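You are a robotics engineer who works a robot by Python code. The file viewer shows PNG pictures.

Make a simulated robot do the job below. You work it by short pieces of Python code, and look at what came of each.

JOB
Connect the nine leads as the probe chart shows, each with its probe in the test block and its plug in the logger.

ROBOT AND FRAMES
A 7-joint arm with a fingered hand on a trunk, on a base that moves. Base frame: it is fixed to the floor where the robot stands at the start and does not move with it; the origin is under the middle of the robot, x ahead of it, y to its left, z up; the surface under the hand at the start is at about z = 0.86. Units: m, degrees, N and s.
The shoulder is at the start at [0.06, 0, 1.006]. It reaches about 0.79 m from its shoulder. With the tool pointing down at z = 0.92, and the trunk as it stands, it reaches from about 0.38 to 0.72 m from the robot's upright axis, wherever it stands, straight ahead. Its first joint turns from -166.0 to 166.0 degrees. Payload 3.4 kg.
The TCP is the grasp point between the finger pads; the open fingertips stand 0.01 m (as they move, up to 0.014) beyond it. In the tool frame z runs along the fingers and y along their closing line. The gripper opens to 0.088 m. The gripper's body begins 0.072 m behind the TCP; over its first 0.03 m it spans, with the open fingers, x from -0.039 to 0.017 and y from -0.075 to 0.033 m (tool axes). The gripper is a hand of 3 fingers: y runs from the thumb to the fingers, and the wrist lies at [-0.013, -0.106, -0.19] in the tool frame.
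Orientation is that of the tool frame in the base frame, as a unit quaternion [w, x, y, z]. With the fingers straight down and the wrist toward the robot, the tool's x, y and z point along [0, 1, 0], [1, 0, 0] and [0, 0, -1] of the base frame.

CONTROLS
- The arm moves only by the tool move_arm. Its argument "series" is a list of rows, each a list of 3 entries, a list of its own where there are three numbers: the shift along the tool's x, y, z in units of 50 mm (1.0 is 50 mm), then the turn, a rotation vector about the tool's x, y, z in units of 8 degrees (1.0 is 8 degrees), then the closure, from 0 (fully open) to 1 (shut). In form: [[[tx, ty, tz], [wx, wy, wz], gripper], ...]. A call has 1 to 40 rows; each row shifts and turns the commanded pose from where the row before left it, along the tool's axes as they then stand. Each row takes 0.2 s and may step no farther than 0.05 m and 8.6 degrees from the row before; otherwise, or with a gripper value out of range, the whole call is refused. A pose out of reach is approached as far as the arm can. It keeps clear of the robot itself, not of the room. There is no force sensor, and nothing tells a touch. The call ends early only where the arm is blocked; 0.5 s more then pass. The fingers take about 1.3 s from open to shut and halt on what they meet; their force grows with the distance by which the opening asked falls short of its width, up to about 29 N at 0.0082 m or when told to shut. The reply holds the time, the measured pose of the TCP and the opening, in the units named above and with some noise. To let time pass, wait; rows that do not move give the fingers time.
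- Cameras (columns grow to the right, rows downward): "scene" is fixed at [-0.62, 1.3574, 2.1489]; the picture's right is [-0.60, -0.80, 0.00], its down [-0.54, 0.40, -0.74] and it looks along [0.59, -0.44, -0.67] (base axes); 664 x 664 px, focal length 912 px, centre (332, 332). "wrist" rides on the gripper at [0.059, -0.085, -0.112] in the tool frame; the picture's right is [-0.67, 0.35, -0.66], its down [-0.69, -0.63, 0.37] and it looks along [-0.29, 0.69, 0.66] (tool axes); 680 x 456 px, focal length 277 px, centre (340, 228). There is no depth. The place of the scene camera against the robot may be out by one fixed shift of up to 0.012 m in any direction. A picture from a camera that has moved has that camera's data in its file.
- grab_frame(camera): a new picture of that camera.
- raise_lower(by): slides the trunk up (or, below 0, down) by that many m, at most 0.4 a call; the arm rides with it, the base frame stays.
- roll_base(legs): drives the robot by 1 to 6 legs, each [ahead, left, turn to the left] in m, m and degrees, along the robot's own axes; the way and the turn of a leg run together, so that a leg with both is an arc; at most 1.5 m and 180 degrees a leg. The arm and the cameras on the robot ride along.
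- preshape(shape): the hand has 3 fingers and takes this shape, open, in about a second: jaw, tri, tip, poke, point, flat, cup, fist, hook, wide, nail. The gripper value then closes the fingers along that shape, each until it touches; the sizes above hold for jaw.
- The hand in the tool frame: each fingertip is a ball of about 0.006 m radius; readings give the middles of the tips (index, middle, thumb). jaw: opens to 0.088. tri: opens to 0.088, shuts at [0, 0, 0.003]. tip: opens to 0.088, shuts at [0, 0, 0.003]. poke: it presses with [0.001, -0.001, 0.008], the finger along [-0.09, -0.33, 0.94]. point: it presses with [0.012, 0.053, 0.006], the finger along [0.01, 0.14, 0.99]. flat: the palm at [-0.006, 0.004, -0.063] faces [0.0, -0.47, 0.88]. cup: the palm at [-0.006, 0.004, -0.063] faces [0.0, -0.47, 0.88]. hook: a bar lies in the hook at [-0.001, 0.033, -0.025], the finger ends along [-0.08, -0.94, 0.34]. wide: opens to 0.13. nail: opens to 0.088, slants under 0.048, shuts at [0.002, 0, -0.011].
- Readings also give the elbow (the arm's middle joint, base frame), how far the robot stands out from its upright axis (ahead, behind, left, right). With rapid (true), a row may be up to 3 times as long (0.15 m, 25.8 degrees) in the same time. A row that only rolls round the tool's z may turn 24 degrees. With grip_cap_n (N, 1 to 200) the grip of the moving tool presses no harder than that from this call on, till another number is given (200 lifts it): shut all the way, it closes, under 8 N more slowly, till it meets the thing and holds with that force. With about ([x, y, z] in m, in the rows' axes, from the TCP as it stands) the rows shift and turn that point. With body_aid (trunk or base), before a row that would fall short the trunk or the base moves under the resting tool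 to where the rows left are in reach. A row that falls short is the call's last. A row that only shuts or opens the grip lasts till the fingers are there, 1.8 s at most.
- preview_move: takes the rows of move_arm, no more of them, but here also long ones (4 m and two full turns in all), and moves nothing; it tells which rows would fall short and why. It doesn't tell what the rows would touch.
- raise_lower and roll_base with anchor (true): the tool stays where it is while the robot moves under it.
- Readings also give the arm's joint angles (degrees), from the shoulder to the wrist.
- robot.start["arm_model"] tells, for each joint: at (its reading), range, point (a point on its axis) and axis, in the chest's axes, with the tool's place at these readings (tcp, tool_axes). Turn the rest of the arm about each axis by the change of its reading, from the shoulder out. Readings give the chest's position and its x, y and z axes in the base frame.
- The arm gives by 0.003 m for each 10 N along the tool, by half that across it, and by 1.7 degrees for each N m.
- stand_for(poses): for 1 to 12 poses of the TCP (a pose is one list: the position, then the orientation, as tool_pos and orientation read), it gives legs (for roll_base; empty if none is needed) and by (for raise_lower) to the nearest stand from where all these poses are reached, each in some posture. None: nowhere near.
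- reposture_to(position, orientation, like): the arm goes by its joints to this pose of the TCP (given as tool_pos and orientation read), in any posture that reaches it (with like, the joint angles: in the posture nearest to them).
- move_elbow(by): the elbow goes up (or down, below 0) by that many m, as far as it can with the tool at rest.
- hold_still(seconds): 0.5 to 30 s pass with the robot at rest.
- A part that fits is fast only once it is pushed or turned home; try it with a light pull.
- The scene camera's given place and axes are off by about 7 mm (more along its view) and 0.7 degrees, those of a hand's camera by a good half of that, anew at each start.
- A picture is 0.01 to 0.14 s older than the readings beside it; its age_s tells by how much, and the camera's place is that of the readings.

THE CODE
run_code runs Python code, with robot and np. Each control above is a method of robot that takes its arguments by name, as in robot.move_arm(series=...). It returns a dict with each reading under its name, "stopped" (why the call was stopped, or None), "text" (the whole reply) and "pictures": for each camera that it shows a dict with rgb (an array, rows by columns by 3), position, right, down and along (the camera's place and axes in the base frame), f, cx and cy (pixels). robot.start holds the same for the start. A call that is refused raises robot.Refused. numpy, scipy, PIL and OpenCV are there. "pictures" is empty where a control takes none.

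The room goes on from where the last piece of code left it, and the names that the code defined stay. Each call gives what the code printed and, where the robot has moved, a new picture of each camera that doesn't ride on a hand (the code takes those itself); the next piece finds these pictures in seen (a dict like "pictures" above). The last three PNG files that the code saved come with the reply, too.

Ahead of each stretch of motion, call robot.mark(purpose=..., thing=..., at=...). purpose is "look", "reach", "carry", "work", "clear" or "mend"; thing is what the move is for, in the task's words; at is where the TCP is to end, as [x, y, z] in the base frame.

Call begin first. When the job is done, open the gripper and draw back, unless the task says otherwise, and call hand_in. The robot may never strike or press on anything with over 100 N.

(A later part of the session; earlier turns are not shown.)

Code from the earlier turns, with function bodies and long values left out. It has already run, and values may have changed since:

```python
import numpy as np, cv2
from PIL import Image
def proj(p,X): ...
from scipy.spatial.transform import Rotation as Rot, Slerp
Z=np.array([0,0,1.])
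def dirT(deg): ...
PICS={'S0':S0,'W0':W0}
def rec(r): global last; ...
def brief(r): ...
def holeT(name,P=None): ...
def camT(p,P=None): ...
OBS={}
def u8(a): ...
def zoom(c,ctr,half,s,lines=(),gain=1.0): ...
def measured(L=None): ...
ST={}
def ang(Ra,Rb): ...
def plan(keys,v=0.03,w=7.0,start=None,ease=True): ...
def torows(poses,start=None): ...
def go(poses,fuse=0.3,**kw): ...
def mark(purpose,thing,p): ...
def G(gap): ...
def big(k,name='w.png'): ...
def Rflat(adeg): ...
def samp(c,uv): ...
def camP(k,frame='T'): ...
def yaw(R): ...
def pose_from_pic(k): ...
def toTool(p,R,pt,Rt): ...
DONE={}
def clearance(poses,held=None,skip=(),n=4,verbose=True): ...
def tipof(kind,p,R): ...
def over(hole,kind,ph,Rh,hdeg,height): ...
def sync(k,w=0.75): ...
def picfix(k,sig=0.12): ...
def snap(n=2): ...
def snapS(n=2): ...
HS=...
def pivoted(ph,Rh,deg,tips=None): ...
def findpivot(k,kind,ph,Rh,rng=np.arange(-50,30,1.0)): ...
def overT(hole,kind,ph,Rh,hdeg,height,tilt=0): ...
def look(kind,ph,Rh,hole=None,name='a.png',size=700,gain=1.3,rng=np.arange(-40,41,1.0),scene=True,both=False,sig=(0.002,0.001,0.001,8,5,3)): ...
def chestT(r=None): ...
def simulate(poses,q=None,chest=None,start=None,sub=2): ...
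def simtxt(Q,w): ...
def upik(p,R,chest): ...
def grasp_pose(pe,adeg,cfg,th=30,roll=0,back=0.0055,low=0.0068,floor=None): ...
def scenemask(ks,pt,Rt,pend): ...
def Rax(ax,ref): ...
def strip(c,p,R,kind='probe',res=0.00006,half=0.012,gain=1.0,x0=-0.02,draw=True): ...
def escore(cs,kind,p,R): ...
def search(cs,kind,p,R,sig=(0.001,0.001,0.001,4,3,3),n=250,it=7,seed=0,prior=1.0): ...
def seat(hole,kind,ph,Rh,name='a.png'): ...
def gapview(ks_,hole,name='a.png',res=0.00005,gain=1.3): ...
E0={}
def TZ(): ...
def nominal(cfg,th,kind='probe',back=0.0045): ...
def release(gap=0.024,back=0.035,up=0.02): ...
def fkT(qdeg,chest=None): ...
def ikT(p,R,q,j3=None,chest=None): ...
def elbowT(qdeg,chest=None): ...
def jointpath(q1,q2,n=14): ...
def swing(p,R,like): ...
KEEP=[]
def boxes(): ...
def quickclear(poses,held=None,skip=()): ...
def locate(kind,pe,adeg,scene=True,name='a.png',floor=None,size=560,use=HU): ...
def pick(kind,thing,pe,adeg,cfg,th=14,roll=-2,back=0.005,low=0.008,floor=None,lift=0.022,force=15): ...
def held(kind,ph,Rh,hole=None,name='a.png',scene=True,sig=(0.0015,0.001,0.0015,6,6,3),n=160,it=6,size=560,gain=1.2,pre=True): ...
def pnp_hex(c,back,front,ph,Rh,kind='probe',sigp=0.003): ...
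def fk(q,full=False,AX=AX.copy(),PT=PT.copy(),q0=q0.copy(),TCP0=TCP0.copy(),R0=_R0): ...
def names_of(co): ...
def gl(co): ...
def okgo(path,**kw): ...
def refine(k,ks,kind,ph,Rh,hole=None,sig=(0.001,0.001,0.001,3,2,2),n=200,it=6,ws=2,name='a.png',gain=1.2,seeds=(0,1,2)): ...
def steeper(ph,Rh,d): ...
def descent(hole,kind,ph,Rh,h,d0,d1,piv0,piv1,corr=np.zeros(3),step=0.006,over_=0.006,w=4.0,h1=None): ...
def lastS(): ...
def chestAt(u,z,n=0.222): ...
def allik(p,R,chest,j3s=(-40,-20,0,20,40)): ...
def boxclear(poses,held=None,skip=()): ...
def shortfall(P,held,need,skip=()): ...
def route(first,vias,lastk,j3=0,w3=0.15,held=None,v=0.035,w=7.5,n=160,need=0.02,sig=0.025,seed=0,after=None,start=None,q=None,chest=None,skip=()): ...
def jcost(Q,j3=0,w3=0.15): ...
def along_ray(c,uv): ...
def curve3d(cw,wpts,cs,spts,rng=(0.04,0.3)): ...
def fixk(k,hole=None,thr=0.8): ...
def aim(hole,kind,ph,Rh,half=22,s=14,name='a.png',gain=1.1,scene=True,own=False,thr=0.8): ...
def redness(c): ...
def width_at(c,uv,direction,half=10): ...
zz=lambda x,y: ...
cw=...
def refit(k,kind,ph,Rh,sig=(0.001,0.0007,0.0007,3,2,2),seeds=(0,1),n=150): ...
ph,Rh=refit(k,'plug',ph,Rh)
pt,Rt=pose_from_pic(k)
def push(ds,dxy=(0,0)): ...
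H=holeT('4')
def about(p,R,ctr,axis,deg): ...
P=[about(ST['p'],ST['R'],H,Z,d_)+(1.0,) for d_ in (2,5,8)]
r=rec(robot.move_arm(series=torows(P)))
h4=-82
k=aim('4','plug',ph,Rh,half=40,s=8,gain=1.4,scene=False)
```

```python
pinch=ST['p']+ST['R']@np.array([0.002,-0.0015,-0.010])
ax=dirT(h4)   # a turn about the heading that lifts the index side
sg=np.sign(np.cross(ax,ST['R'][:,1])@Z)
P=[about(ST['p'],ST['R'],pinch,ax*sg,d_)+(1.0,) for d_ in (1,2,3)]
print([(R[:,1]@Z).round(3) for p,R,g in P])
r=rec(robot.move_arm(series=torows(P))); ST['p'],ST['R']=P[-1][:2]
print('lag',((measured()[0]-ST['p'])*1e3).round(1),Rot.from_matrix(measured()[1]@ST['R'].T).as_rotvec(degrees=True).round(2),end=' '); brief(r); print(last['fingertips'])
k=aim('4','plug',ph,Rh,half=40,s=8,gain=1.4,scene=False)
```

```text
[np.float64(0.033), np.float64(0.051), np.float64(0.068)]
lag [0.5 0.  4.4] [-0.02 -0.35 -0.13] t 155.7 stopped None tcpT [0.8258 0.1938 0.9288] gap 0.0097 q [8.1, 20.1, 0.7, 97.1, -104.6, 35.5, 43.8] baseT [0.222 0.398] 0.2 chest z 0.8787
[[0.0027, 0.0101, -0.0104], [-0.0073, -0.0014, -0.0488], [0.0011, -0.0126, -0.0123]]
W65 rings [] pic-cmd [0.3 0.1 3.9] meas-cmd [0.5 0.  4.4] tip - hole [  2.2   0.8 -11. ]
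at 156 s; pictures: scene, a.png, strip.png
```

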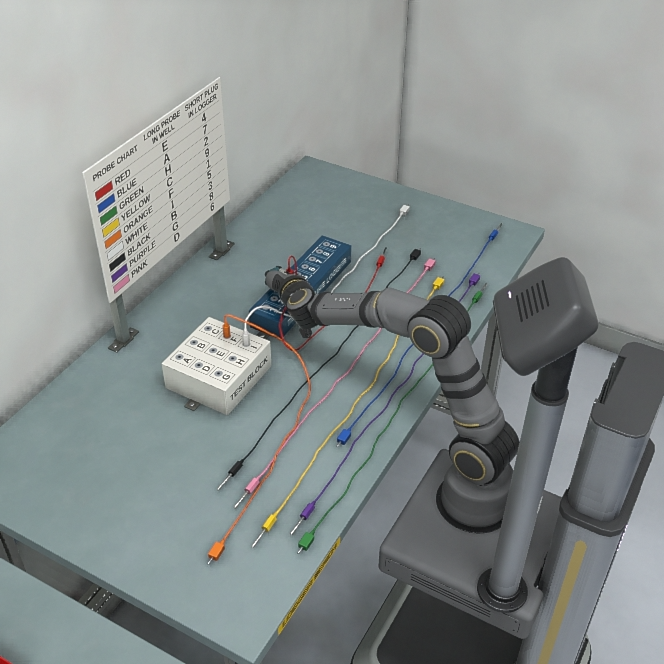

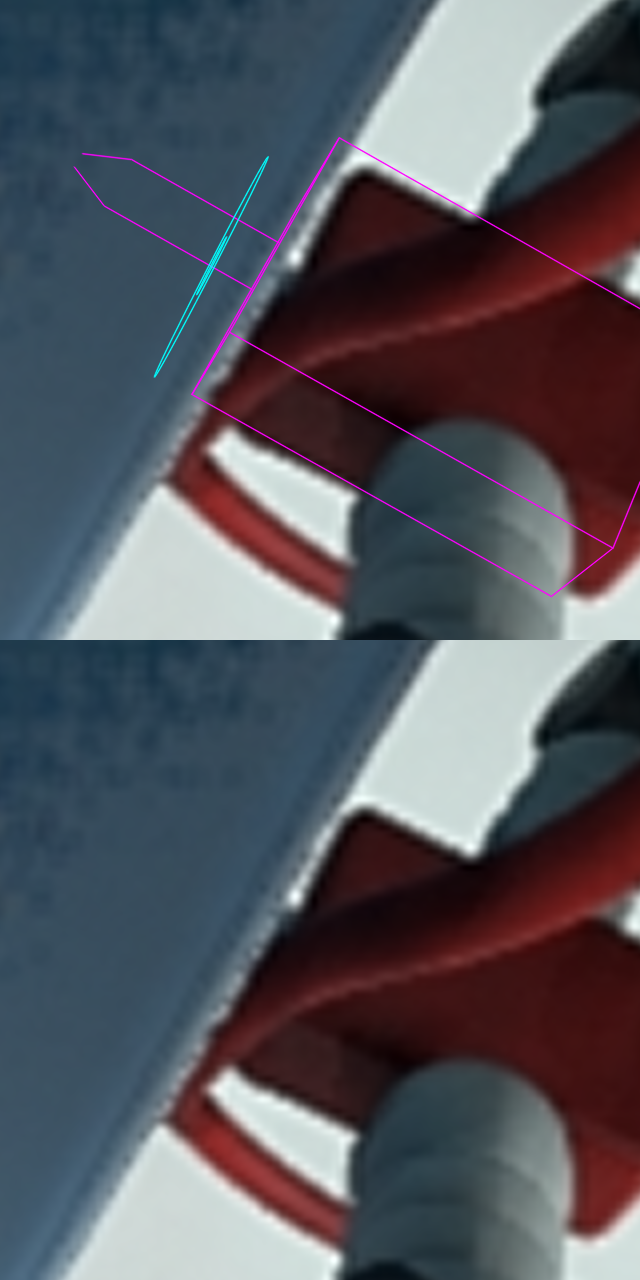

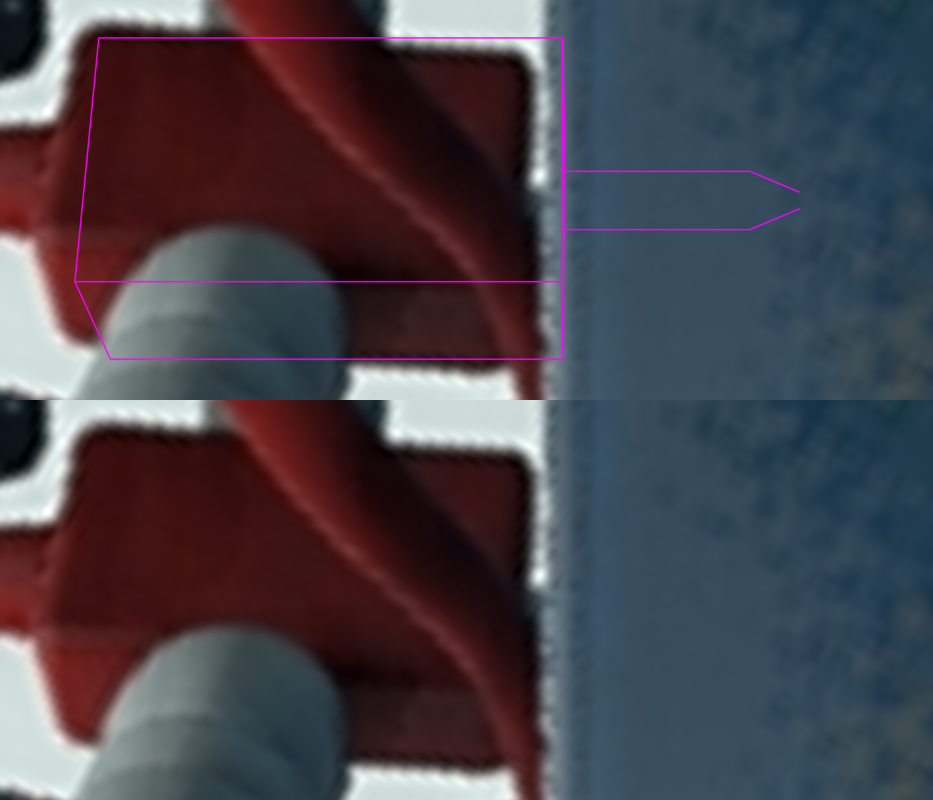

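```python
P=[]
for t_ in (0.25,0.5,0.75,1.0):
    p,R=about(ST['p'],ST['R'],pinch,ax*sg,-2.2*t_); p,R=about(p,R,pinch,dirT(h4+90),5*t_); P.append((p+dirT(h4)*0.0013*t_,R,1.0))
print(P[-1][1][:,2],ST['R'][:,2])
r=rec(robot.move_arm(series=torows(P))); ST['p'],ST['R']=P[-1][:2]
print('lag',((measured()[0]-ST['p'])*1e3).round(1),Rot.from_matrix(measured()[1]@ST['R'].T).as_rotvec(degrees=True).round(2),end=' '); brief(r); print(last['fingertips'])
ph5,Rh5=steeper(ph,Rh,5)
k=aim('4','plug',ph5,Rh5,half=40,s=8,gain=1.4,scene=False)
```

```text
[ 0.12983395 -0.88745935 -0.4422206 ] [ 0.14849444 -0.92031114 -0.36190718]
lag [-0.8  0.4  3.8] [-0.05 -0.41  0.01] t 157.0 stopped None tcpT [0.8237 0.1924 0.9274] gap 0.0097 q [9.9, 19.8, 1.8, 94.0, -92.0, 31.8, 32.4] baseT [0.222 0.398] 0.2 chest z 0.8787
[[0.0027, 0.0101, -0.0104], [-0.0073, -0.0014, -0.0488], [0.0018, -0.0129, -0.0117]]
W66 rings [] pic-cmd [-0.   1.2  3.4] meas-cmd [-0.8  0.4  3.8] tip - hole [  0.8   0.4 -11.5]
at 157 s; pictures: scene, a.png, strip.png
```

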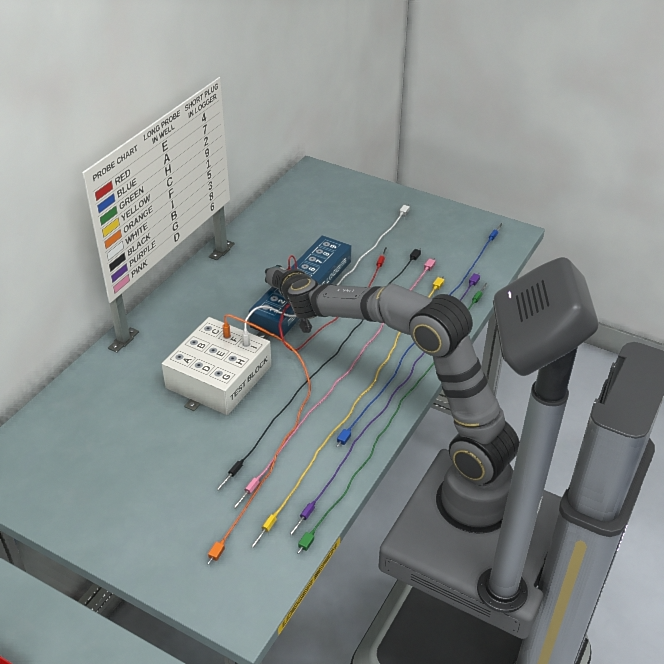

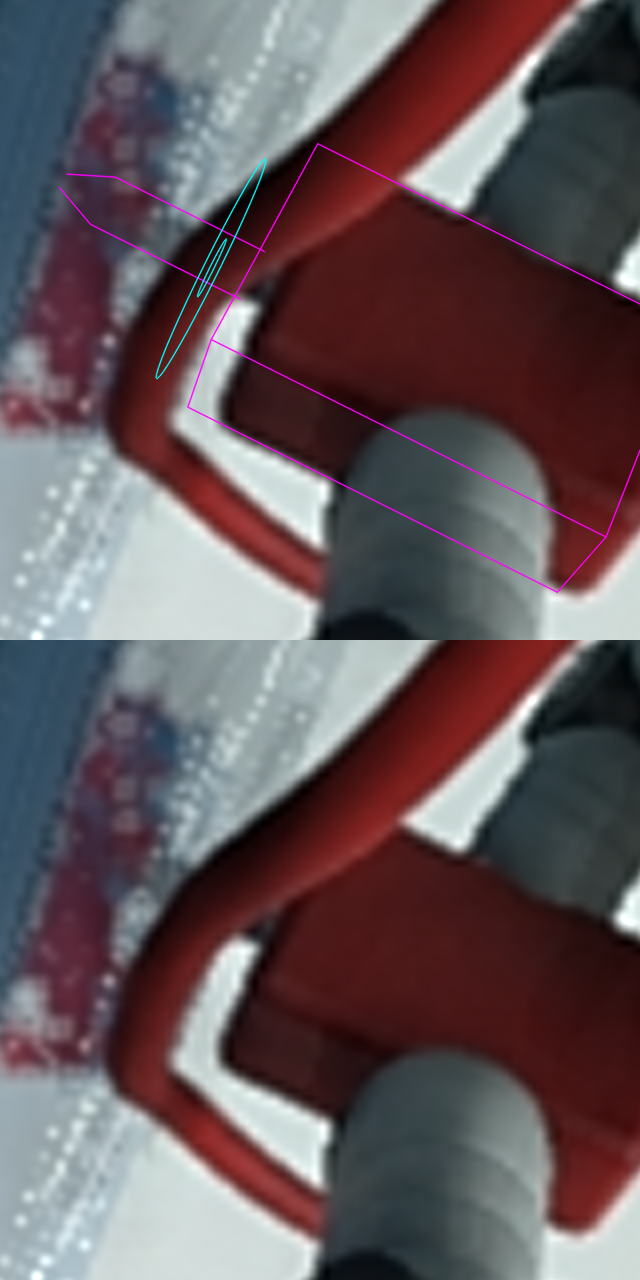

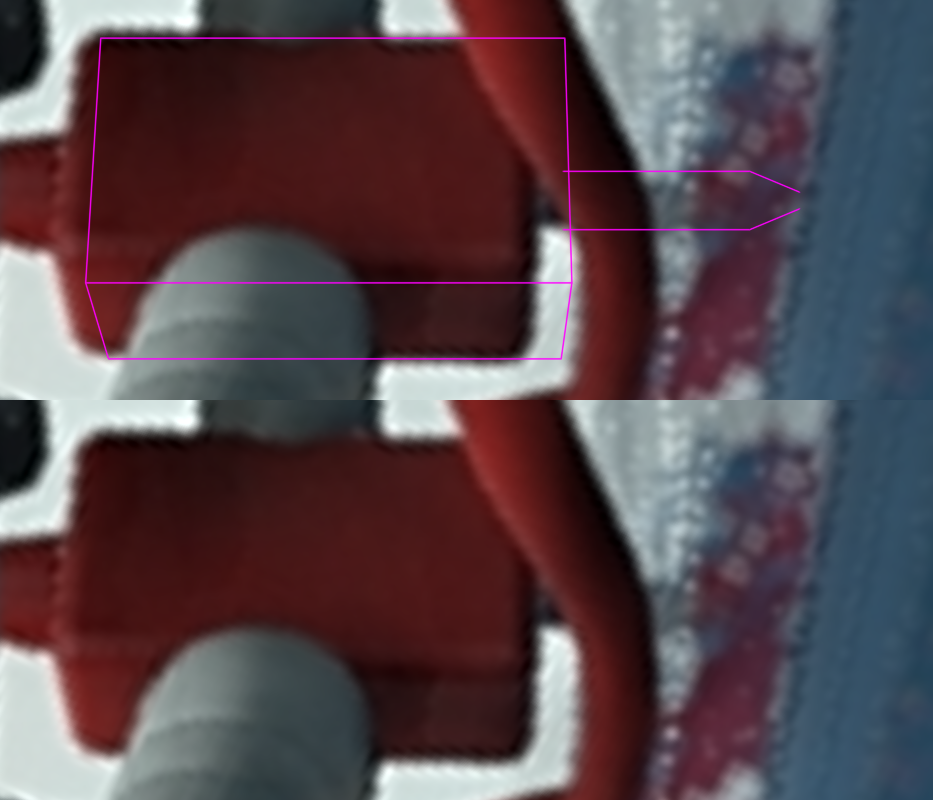

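```python
push((0.002,0.004,0.006),dirT(h4)[:2]*0.0004)
k=aim('4','plug',ph5,Rh5,half=40,s=8,gain=1.4,scene=False)
```

```text
lag [-1.1  1.6  5.1] [ 0.03 -0.53  0.08] t 158.0 stopped None tcpT [0.8238 0.1925 0.9234] gap 0.0098 q [9.8, 20.0, 1.6, 94.7, -93.5, 31.7, 34.1] baseT [0.222 0.398] 0.2 chest z 0.8787
[[0.0027, 0.0101, -0.0104], [-0.0073, -0.0014, -0.0488], [0.0018, -0.0129, -0.0117]]
W67 rings [] pic-cmd [-0.7  3.1  3.9] meas-cmd [-1.1  1.6  5.1] tip - hole [  0.3   2.  -17.1]
at 158 s; pictures: scene, a.png, strip.png
```

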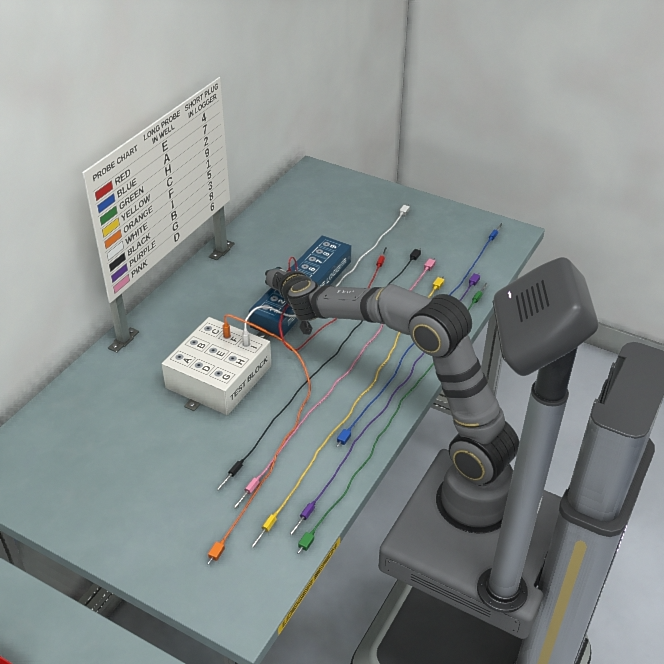

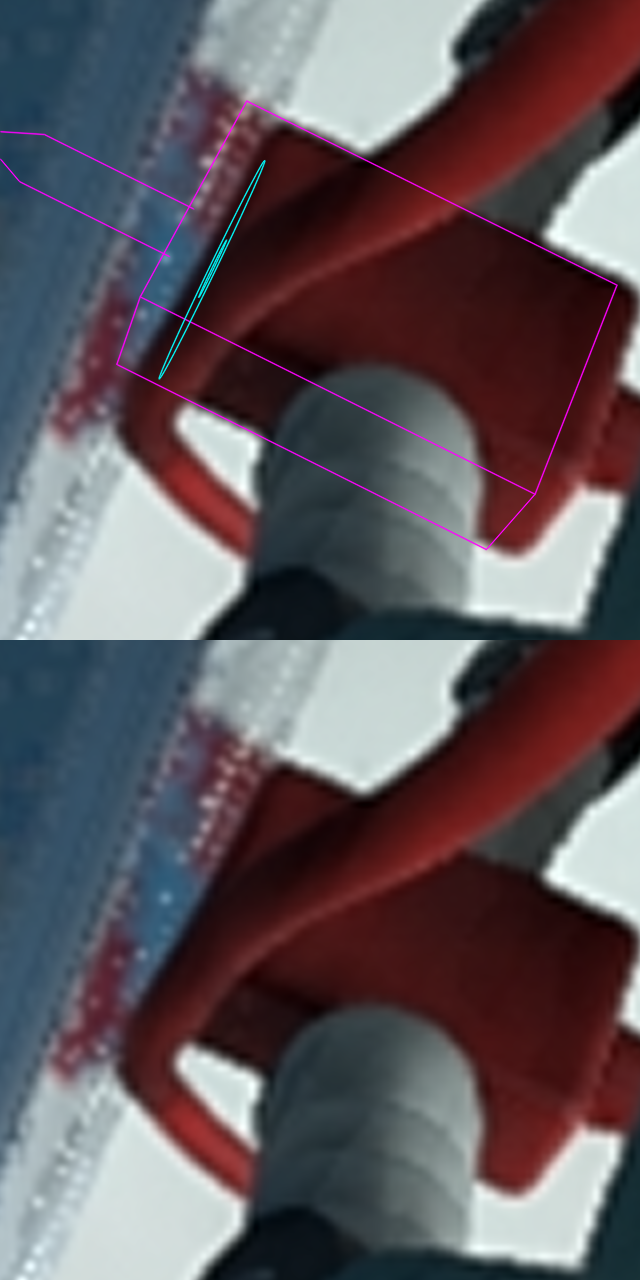

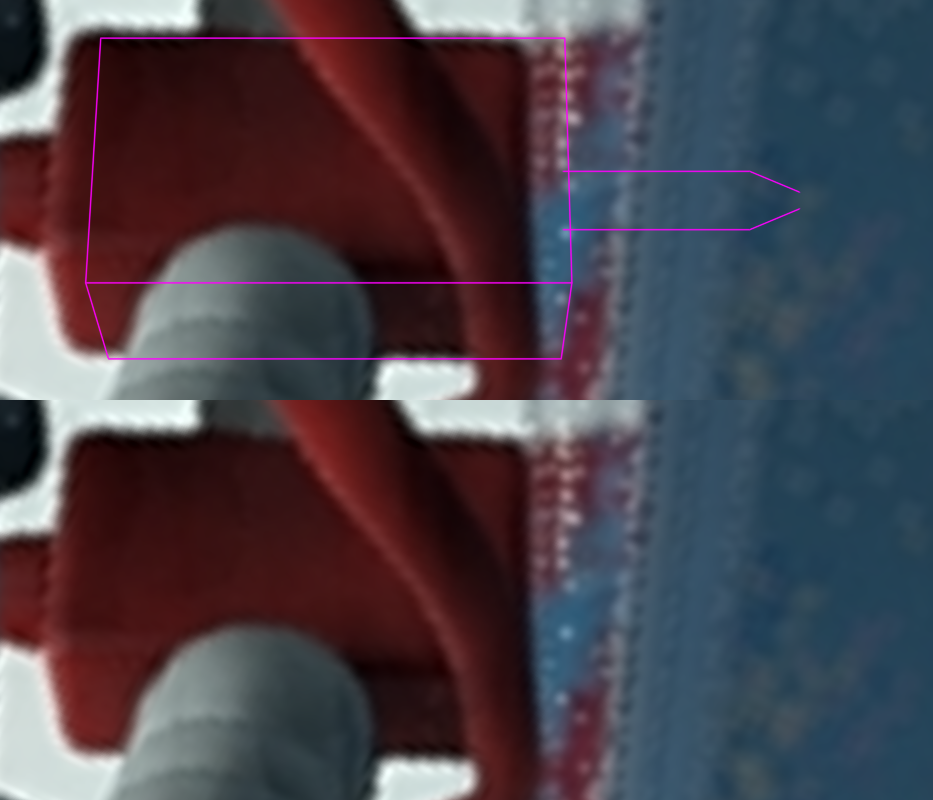

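```python
kA=k
push((0.002,)); kB=snap(4)
mark('work','light pull on red plug',ST['p']+Z*0.010)
push((-0.004,-0.008,-0.0102),-dirT(h4)[:2]*0.0016); kC=snap(4)
def topview(ks_,hole,name='a.png',res=0.00006,gain=1.6,half=0.016):
    H=holeT(hole); ims=[]
    for kk in ks_:
        c=camT(PICS[kk]); v=H-c['position']; side=np.cross(v,Z); side/=np.linalg.norm(side)
        xs=np.arange(-half,half,res); zs=np.arange(0.036,-0.008,-res)
        im=u8((gain if kk[0]=='W' else 1.2)*samp(c,proj(c,H+xs[None,:,None]*side+zs[:,None,None]*Z))).copy()
        for z in (0,0.0275): r=int((0.036-z)/res); im[r,::8]=(0,255,255); im[r,1::8]=(0,255,255)
        ims.append(im)
    Image.fromarray(np.hstack(ims)).save(name)
topview([kA,kB,kC],'4')
```

```text
lag [-1.1  0.2  7.6] [-0.03 -0.59  0.04] t 158.4 stopped None tcpT [0.8237 0.1924 0.923 ] gap 0.0103 q [9.8, 20.1, 1.5, 94.7, -93.8, 31.7, 34.6] baseT [0.222 0.398] 0.2 chest z 0.8789
[[0.0027, 0.0101, -0.0104], [-0.0073, -0.0014, -0.0488], [0.0018, -0.0129, -0.0117]]
lag [-0.3 -1.8 -0.6] [ 0.1  -0.05 -0.01] t 159.3 stopped None tcpT [0.8242 0.1913 0.9247] gap 0.0095 q [10.0, 19.6, 1.7, 94.4, -91.9, 31.7, 32.2] baseT [0.222 0.398] 0.2 chest z 0.8786
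[[0.0027, 0.0101, -0.0104], [-0.0073, -0.0014, -0.0488], [0.0038, -0.0136, -0.0118]]
at 159 s; pictures: scene, a.png
```

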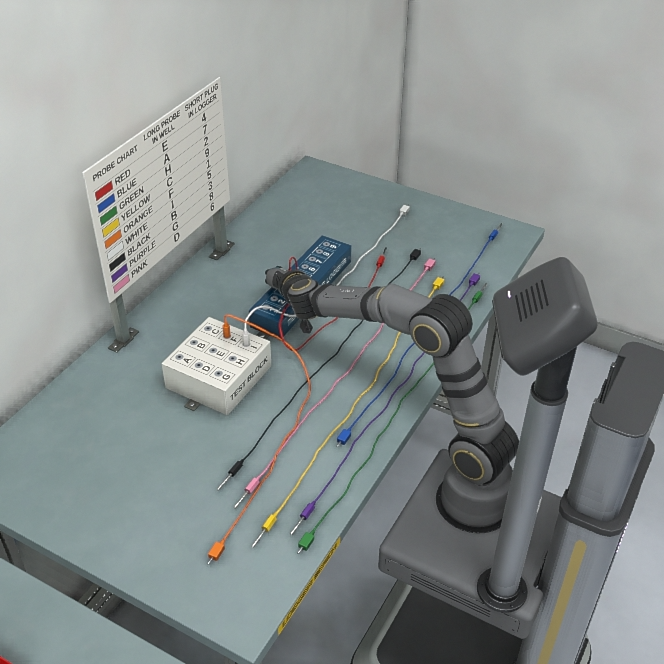

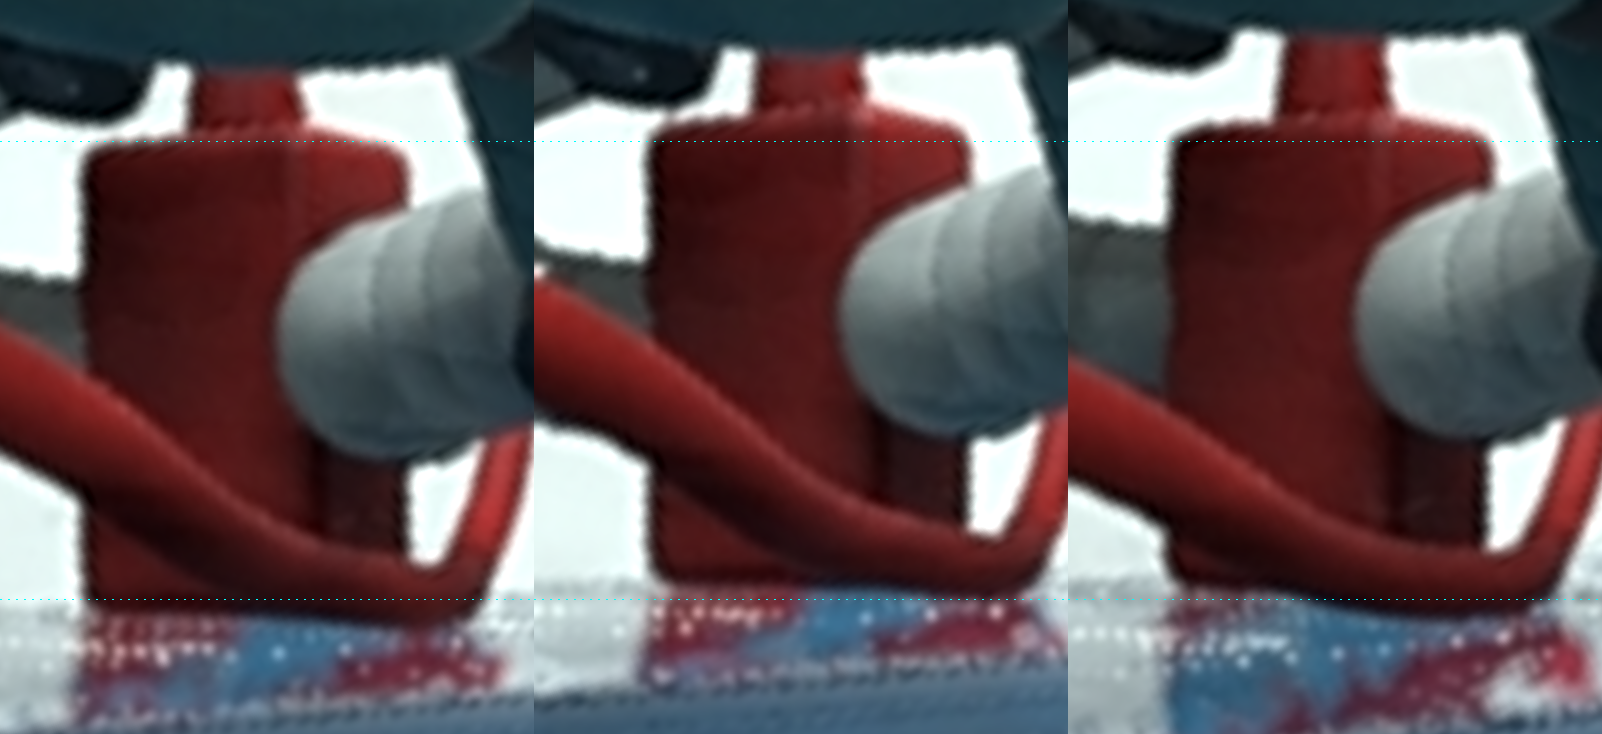

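```python
push((-0.0016,)); kD=snap(4)
topview([kB,kC,kD],'4',res=0.00005,half=0.013,gain=1.3)
```

```text
lag [-0.1 -1.5 -0.8] [-0.04 -0.03  0.04] t 159.8 stopped None tcpT [0.8246 0.192  0.9265] gap 0.0094 q [9.9, 19.6, 1.7, 94.3, -91.6, 31.8, 31.8] baseT [0.222 0.398] 0.2 chest z 0.8787
[[0.0035, 0.0105, -0.0103], [-0.0073, -0.0014, -0.0488], [0.0048, -0.0144, -0.0108]]
at 160 s; pictures: scene, a.png
```

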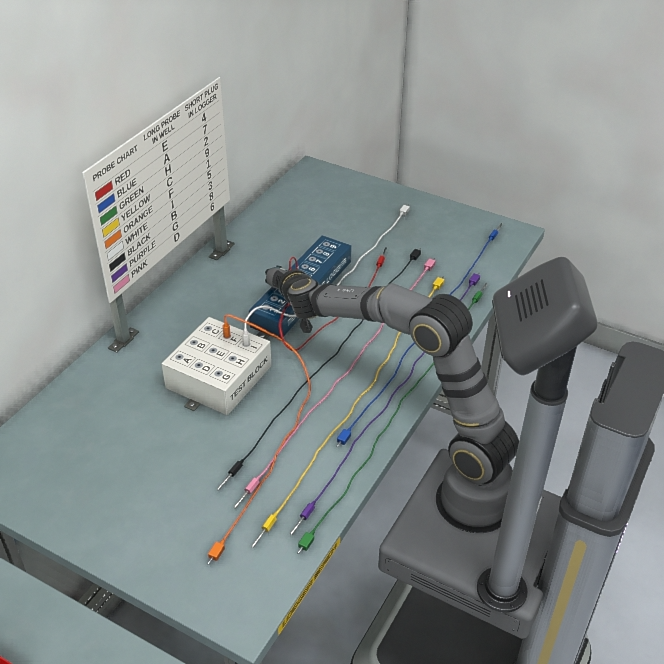

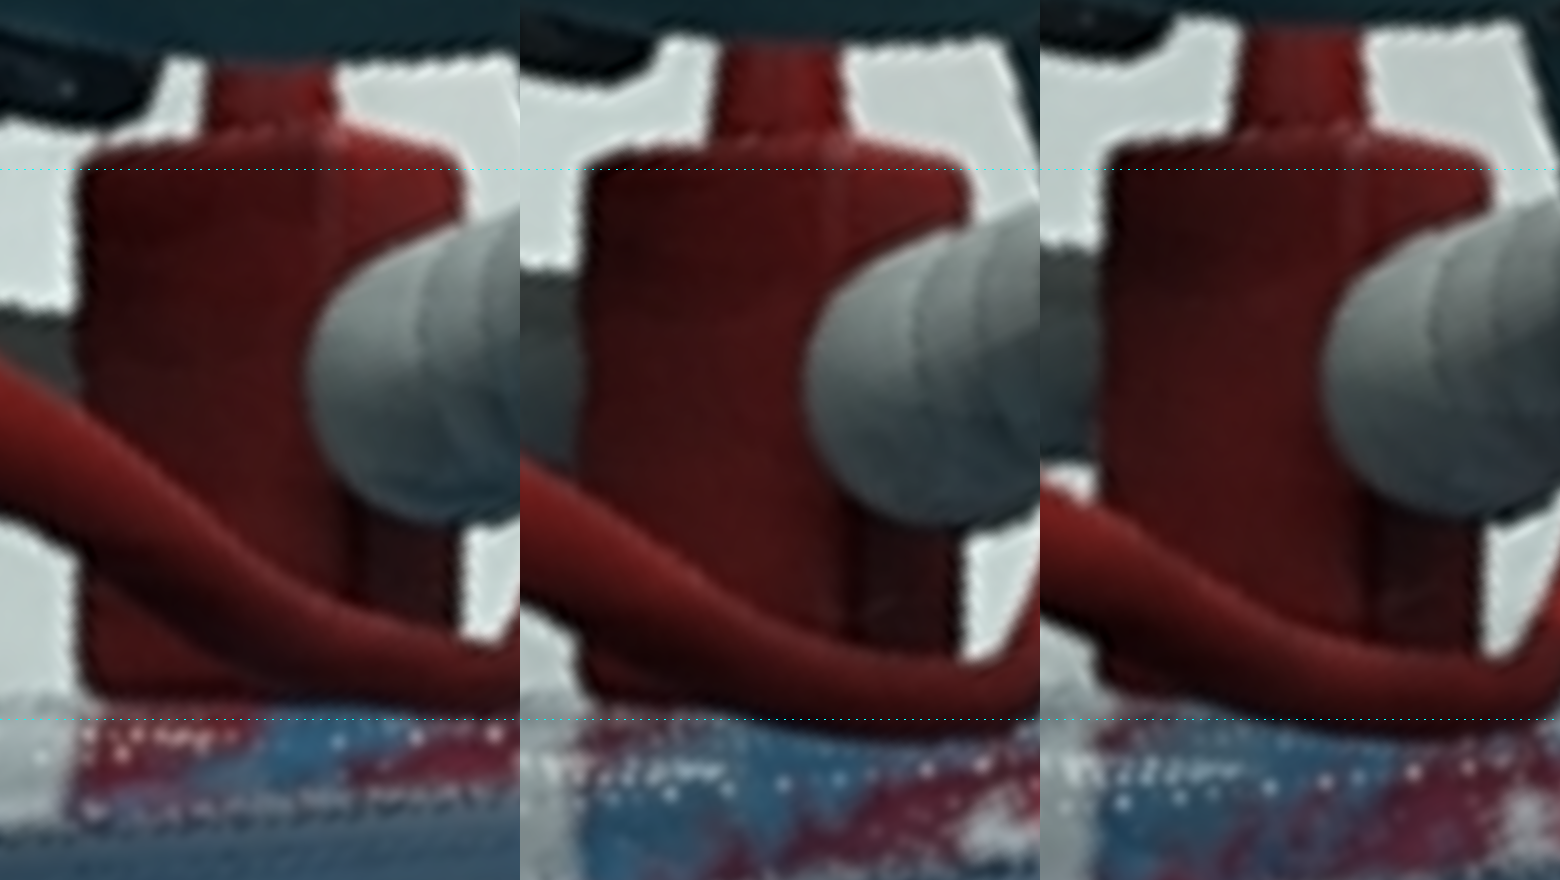

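```python
DONE['4']='red'
ST['p']=0.5*(ST['p']+measured()[0])
KEEP[:]=[('white arc',np.array([0.755,0.31,0]),np.array([0.795,0.425,0.995])),('orange arc',np.array([0.70,0.375,0]),np.array([0.835,0.44,0.99])),('red loop',np.array([0.805,0.165,0]),np.array([0.83,0.205,0.985]))]
pe,Re=E0['black plug']; ade=yaw(Re); print(pe,ade); ade=-90
pg,Rg=grasp_pose(pe,ade,'U',th=28,roll=-2,back=0.004,low=0.007); pre=pg+[0,0,0.028]
print(upik(pg,Rg,chestT())[0].round(0)); clearance([(pg,Rg,1)],n=3)
H=holeT('4'); s0=(ST['p']-Z*0.001,ST['R'],G(0.027))
pa,Ra=about(s0[0],s0[1],H,Z,8); pa=pa-dirT(-78)*0.016+Z*0.002
pb,Rb=about(s0[0],s0[1],H,Z,20); pb=pb-dirT(-55)*0.038+Z*0.014
path,Q=route([(pa,Ra,None),(pb,Rb,None)],[(np.array([0.745,0.19,0.985]),0.2),(np.array([0.68,0.05,0.985]),0.7)],[(pre+[0.003,0.012,0.035],Rg,None),(pre,Rg,None)],v=0.04,w=7.5,n=300,need=0.02,start=s0,after=[(pg,Rg,0)],sig=0.015)
clearance(path,n=8)
for (p,R,g),q in zip(path,Q): print(p.round(3),(p+R@HS[-1,:3]).round(3),q.round(0))
```

```text
[ 0.65149511 -0.07893693  0.8658849 ] -86.96076376814209
[ 56.  34.   0.  69.  26.  38. -81.]
clear: table -1mm itip@0, logger 98mm imcp@0, red loop 238mm imcp@0
route 17 rows cost 36.0 short 2.2 vias [[0.764, 0.209, 0.963, 0.231], [0.722, 0.102, 0.997, 0.71]]
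end [ 62.  35.   8.  69.  19.  37. -77.] j1 10..62 j4 63..111 j5 -115..19 j6 13..47 j7 -77..48 step 14 miss 0 elbow [0.37 0.25 1.07]
clear: white arc -18mm flange@0, orange arc -8mm wrist@0, red loop -7mm ttip@0, in 4 -6mm itip@0, tail 4 0mm itip@0, logger 11mm tip_@0, table 27mm itip@16, block 66mm wrist@0
[0.824 0.2   0.926] [0.708 0.316 0.92 ] [ 10.  18.   2.  97. -94.  29.  34.]
[0.821 0.213 0.929] [0.691 0.313 0.923] [  11.   14.    1.  102. -102.   21.   38.]
[0.813 0.223 0.935] [0.671 0.305 0.928] [  14.    9.    2.  107. -115.   13.   48.]
[0.788 0.221 0.949] [0.65  0.31  0.943] [  12.    4.    1.  110. -106.   15.   40.]
[0.77  0.213 0.96 ] [0.643 0.318 0.953] [ 11.   2.   1. 111. -94.  22.  31.]
[0.756 0.2   0.97 ] [0.642 0.318 0.969] [ 11.   1.   1. 108. -81.  26.  23.]
[0.748 0.183 0.978] [0.646 0.312 0.988] [ 12.   2.  -0. 103. -68.  30.  14.]
[0.741 0.164 0.985] [0.652 0.301 1.007] [ 14.   4.  -1.  97. -56.  34.   6.]
[0.735 0.141 0.992] [0.658 0.282 1.028] [ 17.   7.  -2.  90. -44.  39.  -2.]
[0.724 0.108 0.996] [0.657 0.249 1.047] [ 22.  11.  -3.  82. -32.  43. -12.]
[0.71  0.072 0.993] [0.641 0.209 1.051] [ 29.  13.  -3.  79. -21.  42. -24.]
[0.695 0.037 0.984] [0.622 0.169 1.049] [ 37.  15.  -1.  76.  -8.  42. -38.]
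[0.682 0.003 0.971] [0.602 0.128 1.042] [ 45.  19.   1.  72.   2.  43. -51.]
[ 0.669 -0.03   0.954] [0.583 0.088 1.03 ] [ 52.  24.   4.  67.  10.  45. -62.]
[ 0.658 -0.059  0.931] [0.568 0.053 1.011] [ 58.  30.   6.  63.  15.  47. -70.]
[ 0.652 -0.078  0.898] [0.562 0.034 0.978] [ 60.  33.   7.  64.  17.  44. -74.]
[ 0.652 -0.081  0.885] [0.561 0.031 0.965] [ 61.  34.   7.  65.  18.  42. -75.]
at 160 s; pictures: none, as the robot has not moved
```

```python
mark('clear','red plug',path[2][0])
okgo([s0]+path[:3],fuse=0)
mark('reach','black plug',pre)
okgo(path[3:])
k,pe1,ad1=locate('plug',pe,ade)
big(k); cs=camT(PICS[snapS(8)])
Image.fromarray(zoom(cs,np.array([275,315.]),80,7,(),1.2)).save('s.png')
```

```text
rows 4 err mm [-0.8 -0.3 -0.1] deg [ 0.25 -0.23 -0.1 ] t 162.1 stopped None tcpT [0.8119 0.2221 0.9347] gap 0.0274 q [13.9, 8.9, 1.8, 106.7, -116.1, 12.8, 48.8] baseT [0.222 0.398] 0.2 chest z 0.8788
rows 14 err mm [-0.2 -2.9 -0.1] deg [ 0.05 -0.07 -0.03] t 165.4 stopped None tcpT [ 0.6509 -0.0848  0.8852] gap 0.0274 q [60.7, 34.9, 6.6, 63.5, 18.2, 42.7, -75.5] baseT [0.222 0.398] 0.2 chest z 0.8792
W71 rings 0 pic-cmd [ 0.5 -1.  -0.1] end [ 0.6537 -0.0794  0.8656] -89.9 moved [ 2.2 -0.5] 0.1 score 99
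at 165 s; pictures: scene, a.png, w.png, s.png
```

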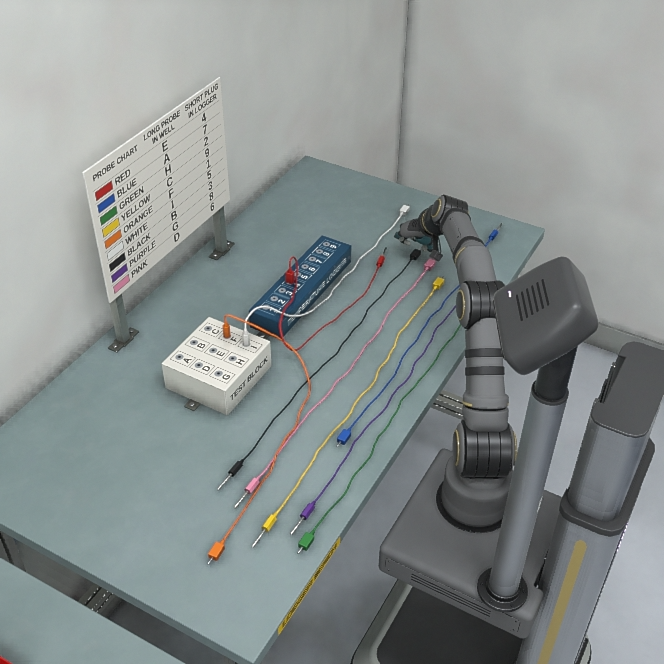

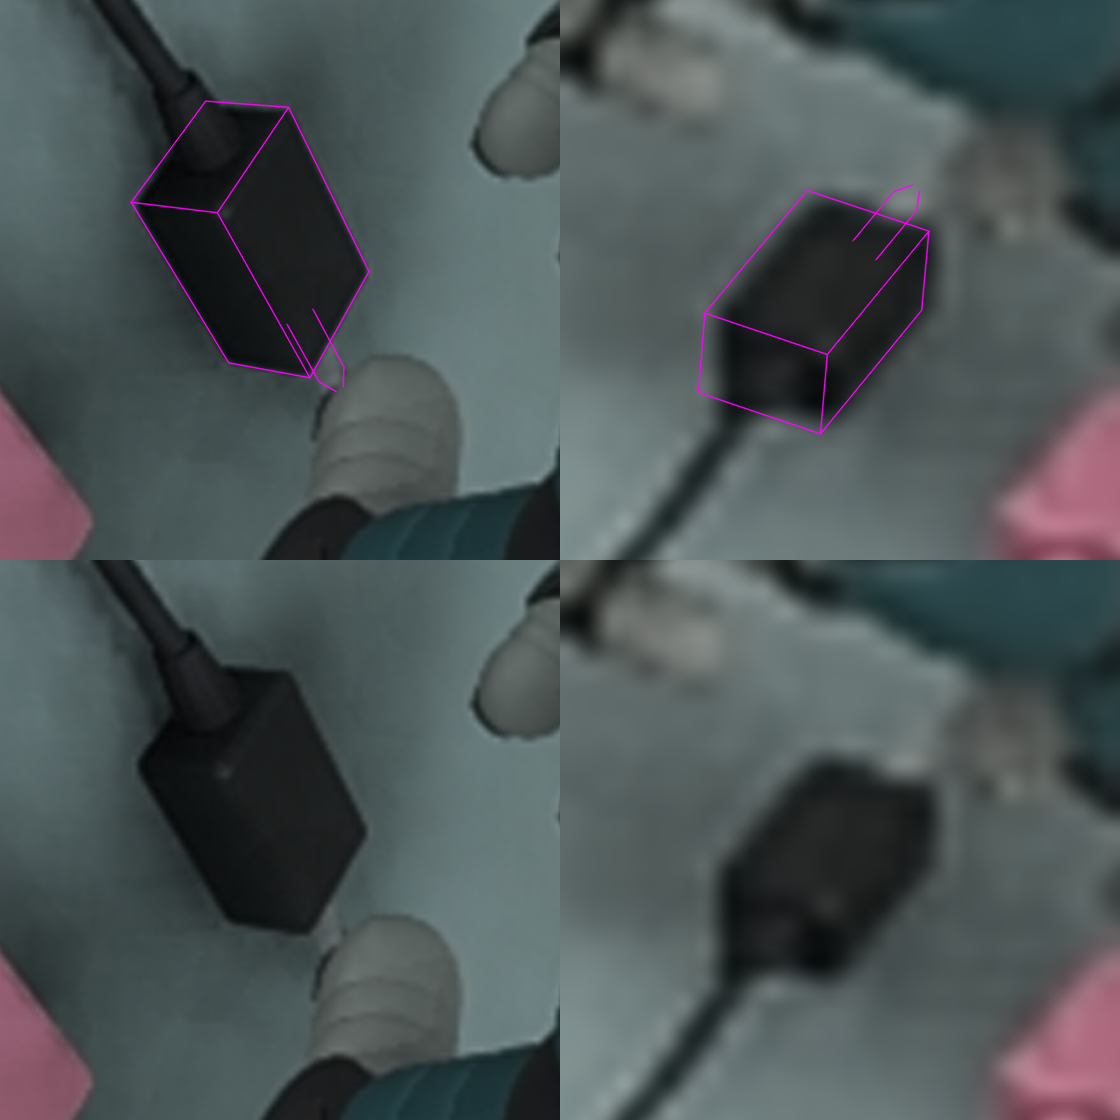

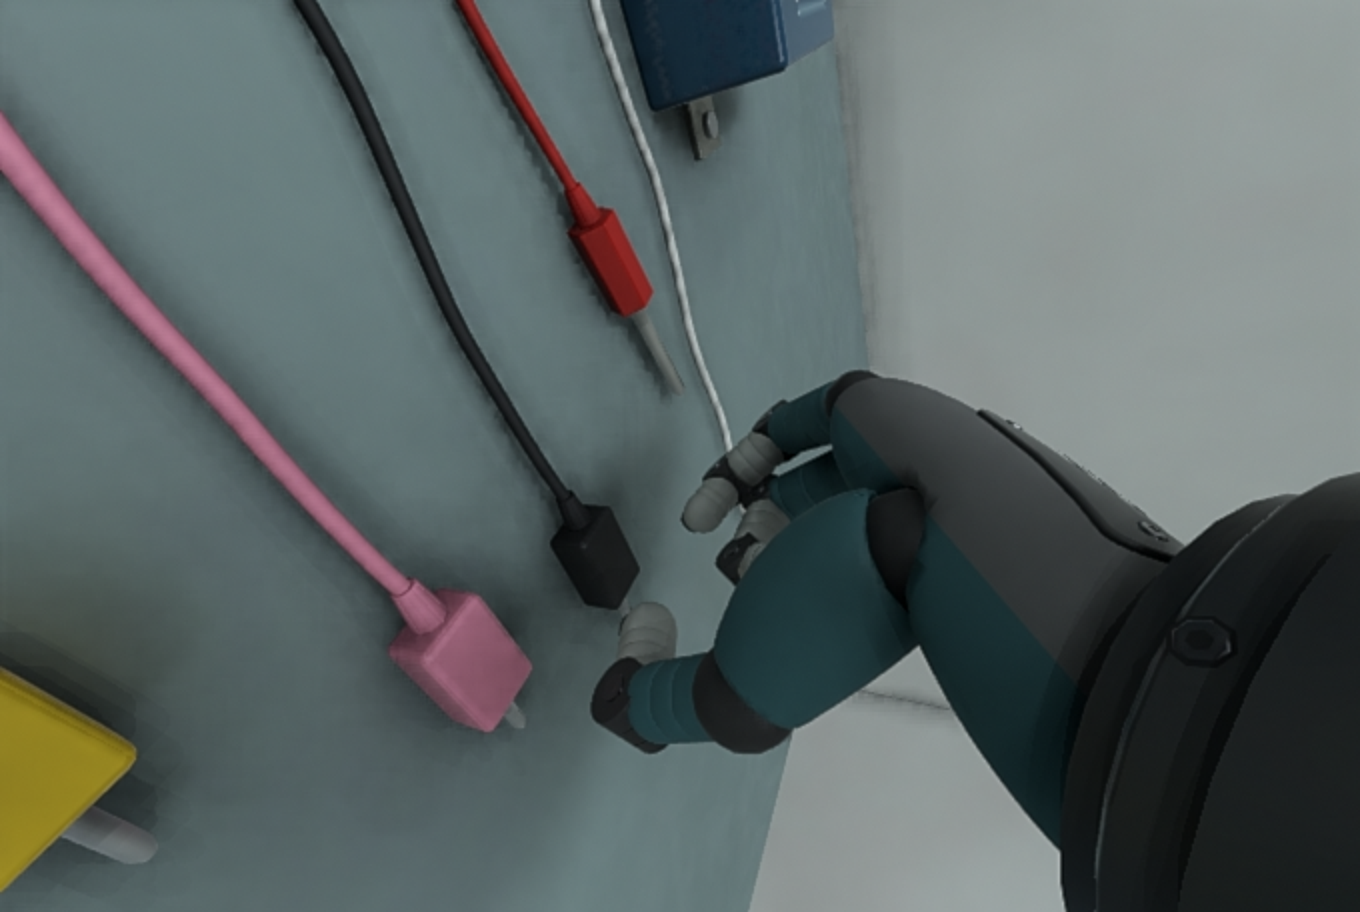

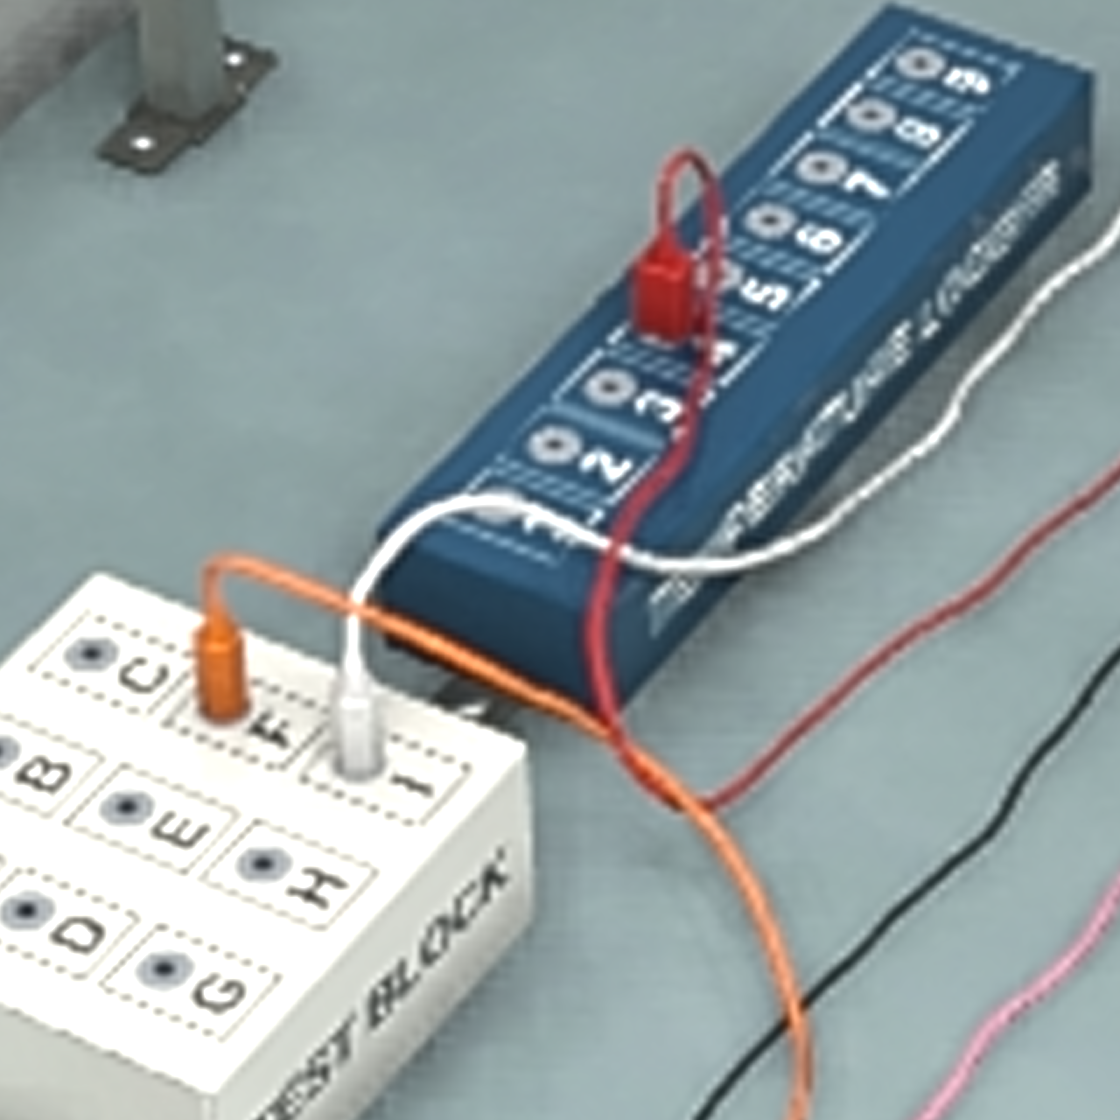

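```python
def pick(kind,thing,pe,adeg,cfg,th=14,roll=-2,back=0.005,low=0.008,floor=None,lift=0.022,force=15,gap=None,side=0.0):
    pg,Rg=grasp_pose(pe,adeg,cfg,th=th,roll=roll,back=back,low=low,floor=floor); y=Rg[:,1]*[1,1,0]; pg=pg+side*y/np.linalg.norm(y)
    g=None if gap is None else G(gap)
    mark('reach',thing,pg)
    path=plan([(pg+[0,0,0.014],Rg,None),(pg+[0,0,0.003],Rg,None),(pg,Rg,None)],v=0.012)
    if g is not None: path=[(p,R,g) for p,R,_ in path]
    if not go(path+[(pg,Rg,1.0)],fuse=0,grip_cap_n=5): return None
    print('shut:',last['fingertips'])
    if last['finger_gap']<0.005: print('nothing in the pinch'); return None
    mark('carry',thing,pg+[0,0,lift])
    go([(pg+[0,0,0.002],Rg,1.0),(pg+[0,0,0.007],Rg,1.0)]+plan([(pg+[0,0,lift],Rg,1.0)],v=0.008,start=(pg+[0,0,0.007],Rg,1.0),ease=False),fuse=0.3,grip_cap_n=force); print('lifted:',last['fingertips'])
    return pg,Rg
res=pick('plug','black plug',pe1,ad1,'U',th=28,roll=-3.5,back=0.005,low=0.007,force=20,lift=0.025,gap=0.023,side=0.0012)
if res:
    pg,Rg=res
    ph,Rh=toTool(pe1,Rflat(ad1),pg,Rg); print((ph*1e3).round(1),Rh[:,0].round(3))
    k,ks,ph1,Rh1=held('plug',ph,Rh,sig=(0.0015,0.0015,0.0015,6,5,5),gain=2)
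    big(k)
```

```text
rows 5 err mm [-0.5  1.   1. ] deg [ 0.07 -0.33 -0.05] t 167.6 stopped None tcpT [ 0.6543 -0.0803  0.8585] gap 0.0146 q [59.9, 35.3, 6.5, 67.4, 17.7, 38.8, -75.9] baseT [0.222 0.398] 0.2 chest z 0.8792
shut: [[0.0018, 0.0119, -0.0108], [-0.0078, -0.003, -0.043], [0.002, -0.0144, -0.0131]]
rows 5 err mm [-1.3  1.8 -0.1] deg [ 0.03 -0.31 -0.08] t 169.0 stopped None tcpT [ 0.6534 -0.0792  0.883 ] gap 0.0125 q [59.2, 34.5, 5.8, 64.2, 16.8, 42.6, -74.1] baseT [0.222 0.398] 0.2 chest z 0.8792
lifted: [[0.0022, 0.0107, -0.0096], [-0.0072, -0.0017, -0.0495], [0.0024, -0.0142, -0.0123]]
[-2.9 -1.6 -7.7] [-0.883  0.     0.469]
  in hand [-4.  -1.3 -6.2] [-0.874 -0.024  0.486] tip [-28.4  -2.    7.4] score 77
  in hand [-3.8 -1.3 -6.2] [-0.874 -0.028  0.484] tip [-28.2  -2.1   7.3] score 78
W72 S49 rings 0 pic-cmd [-0.7  1.3 -0.4] axis [-0.029 -0.999 -0.016]
at 169 s; pictures: scene, a.png, w.png
```

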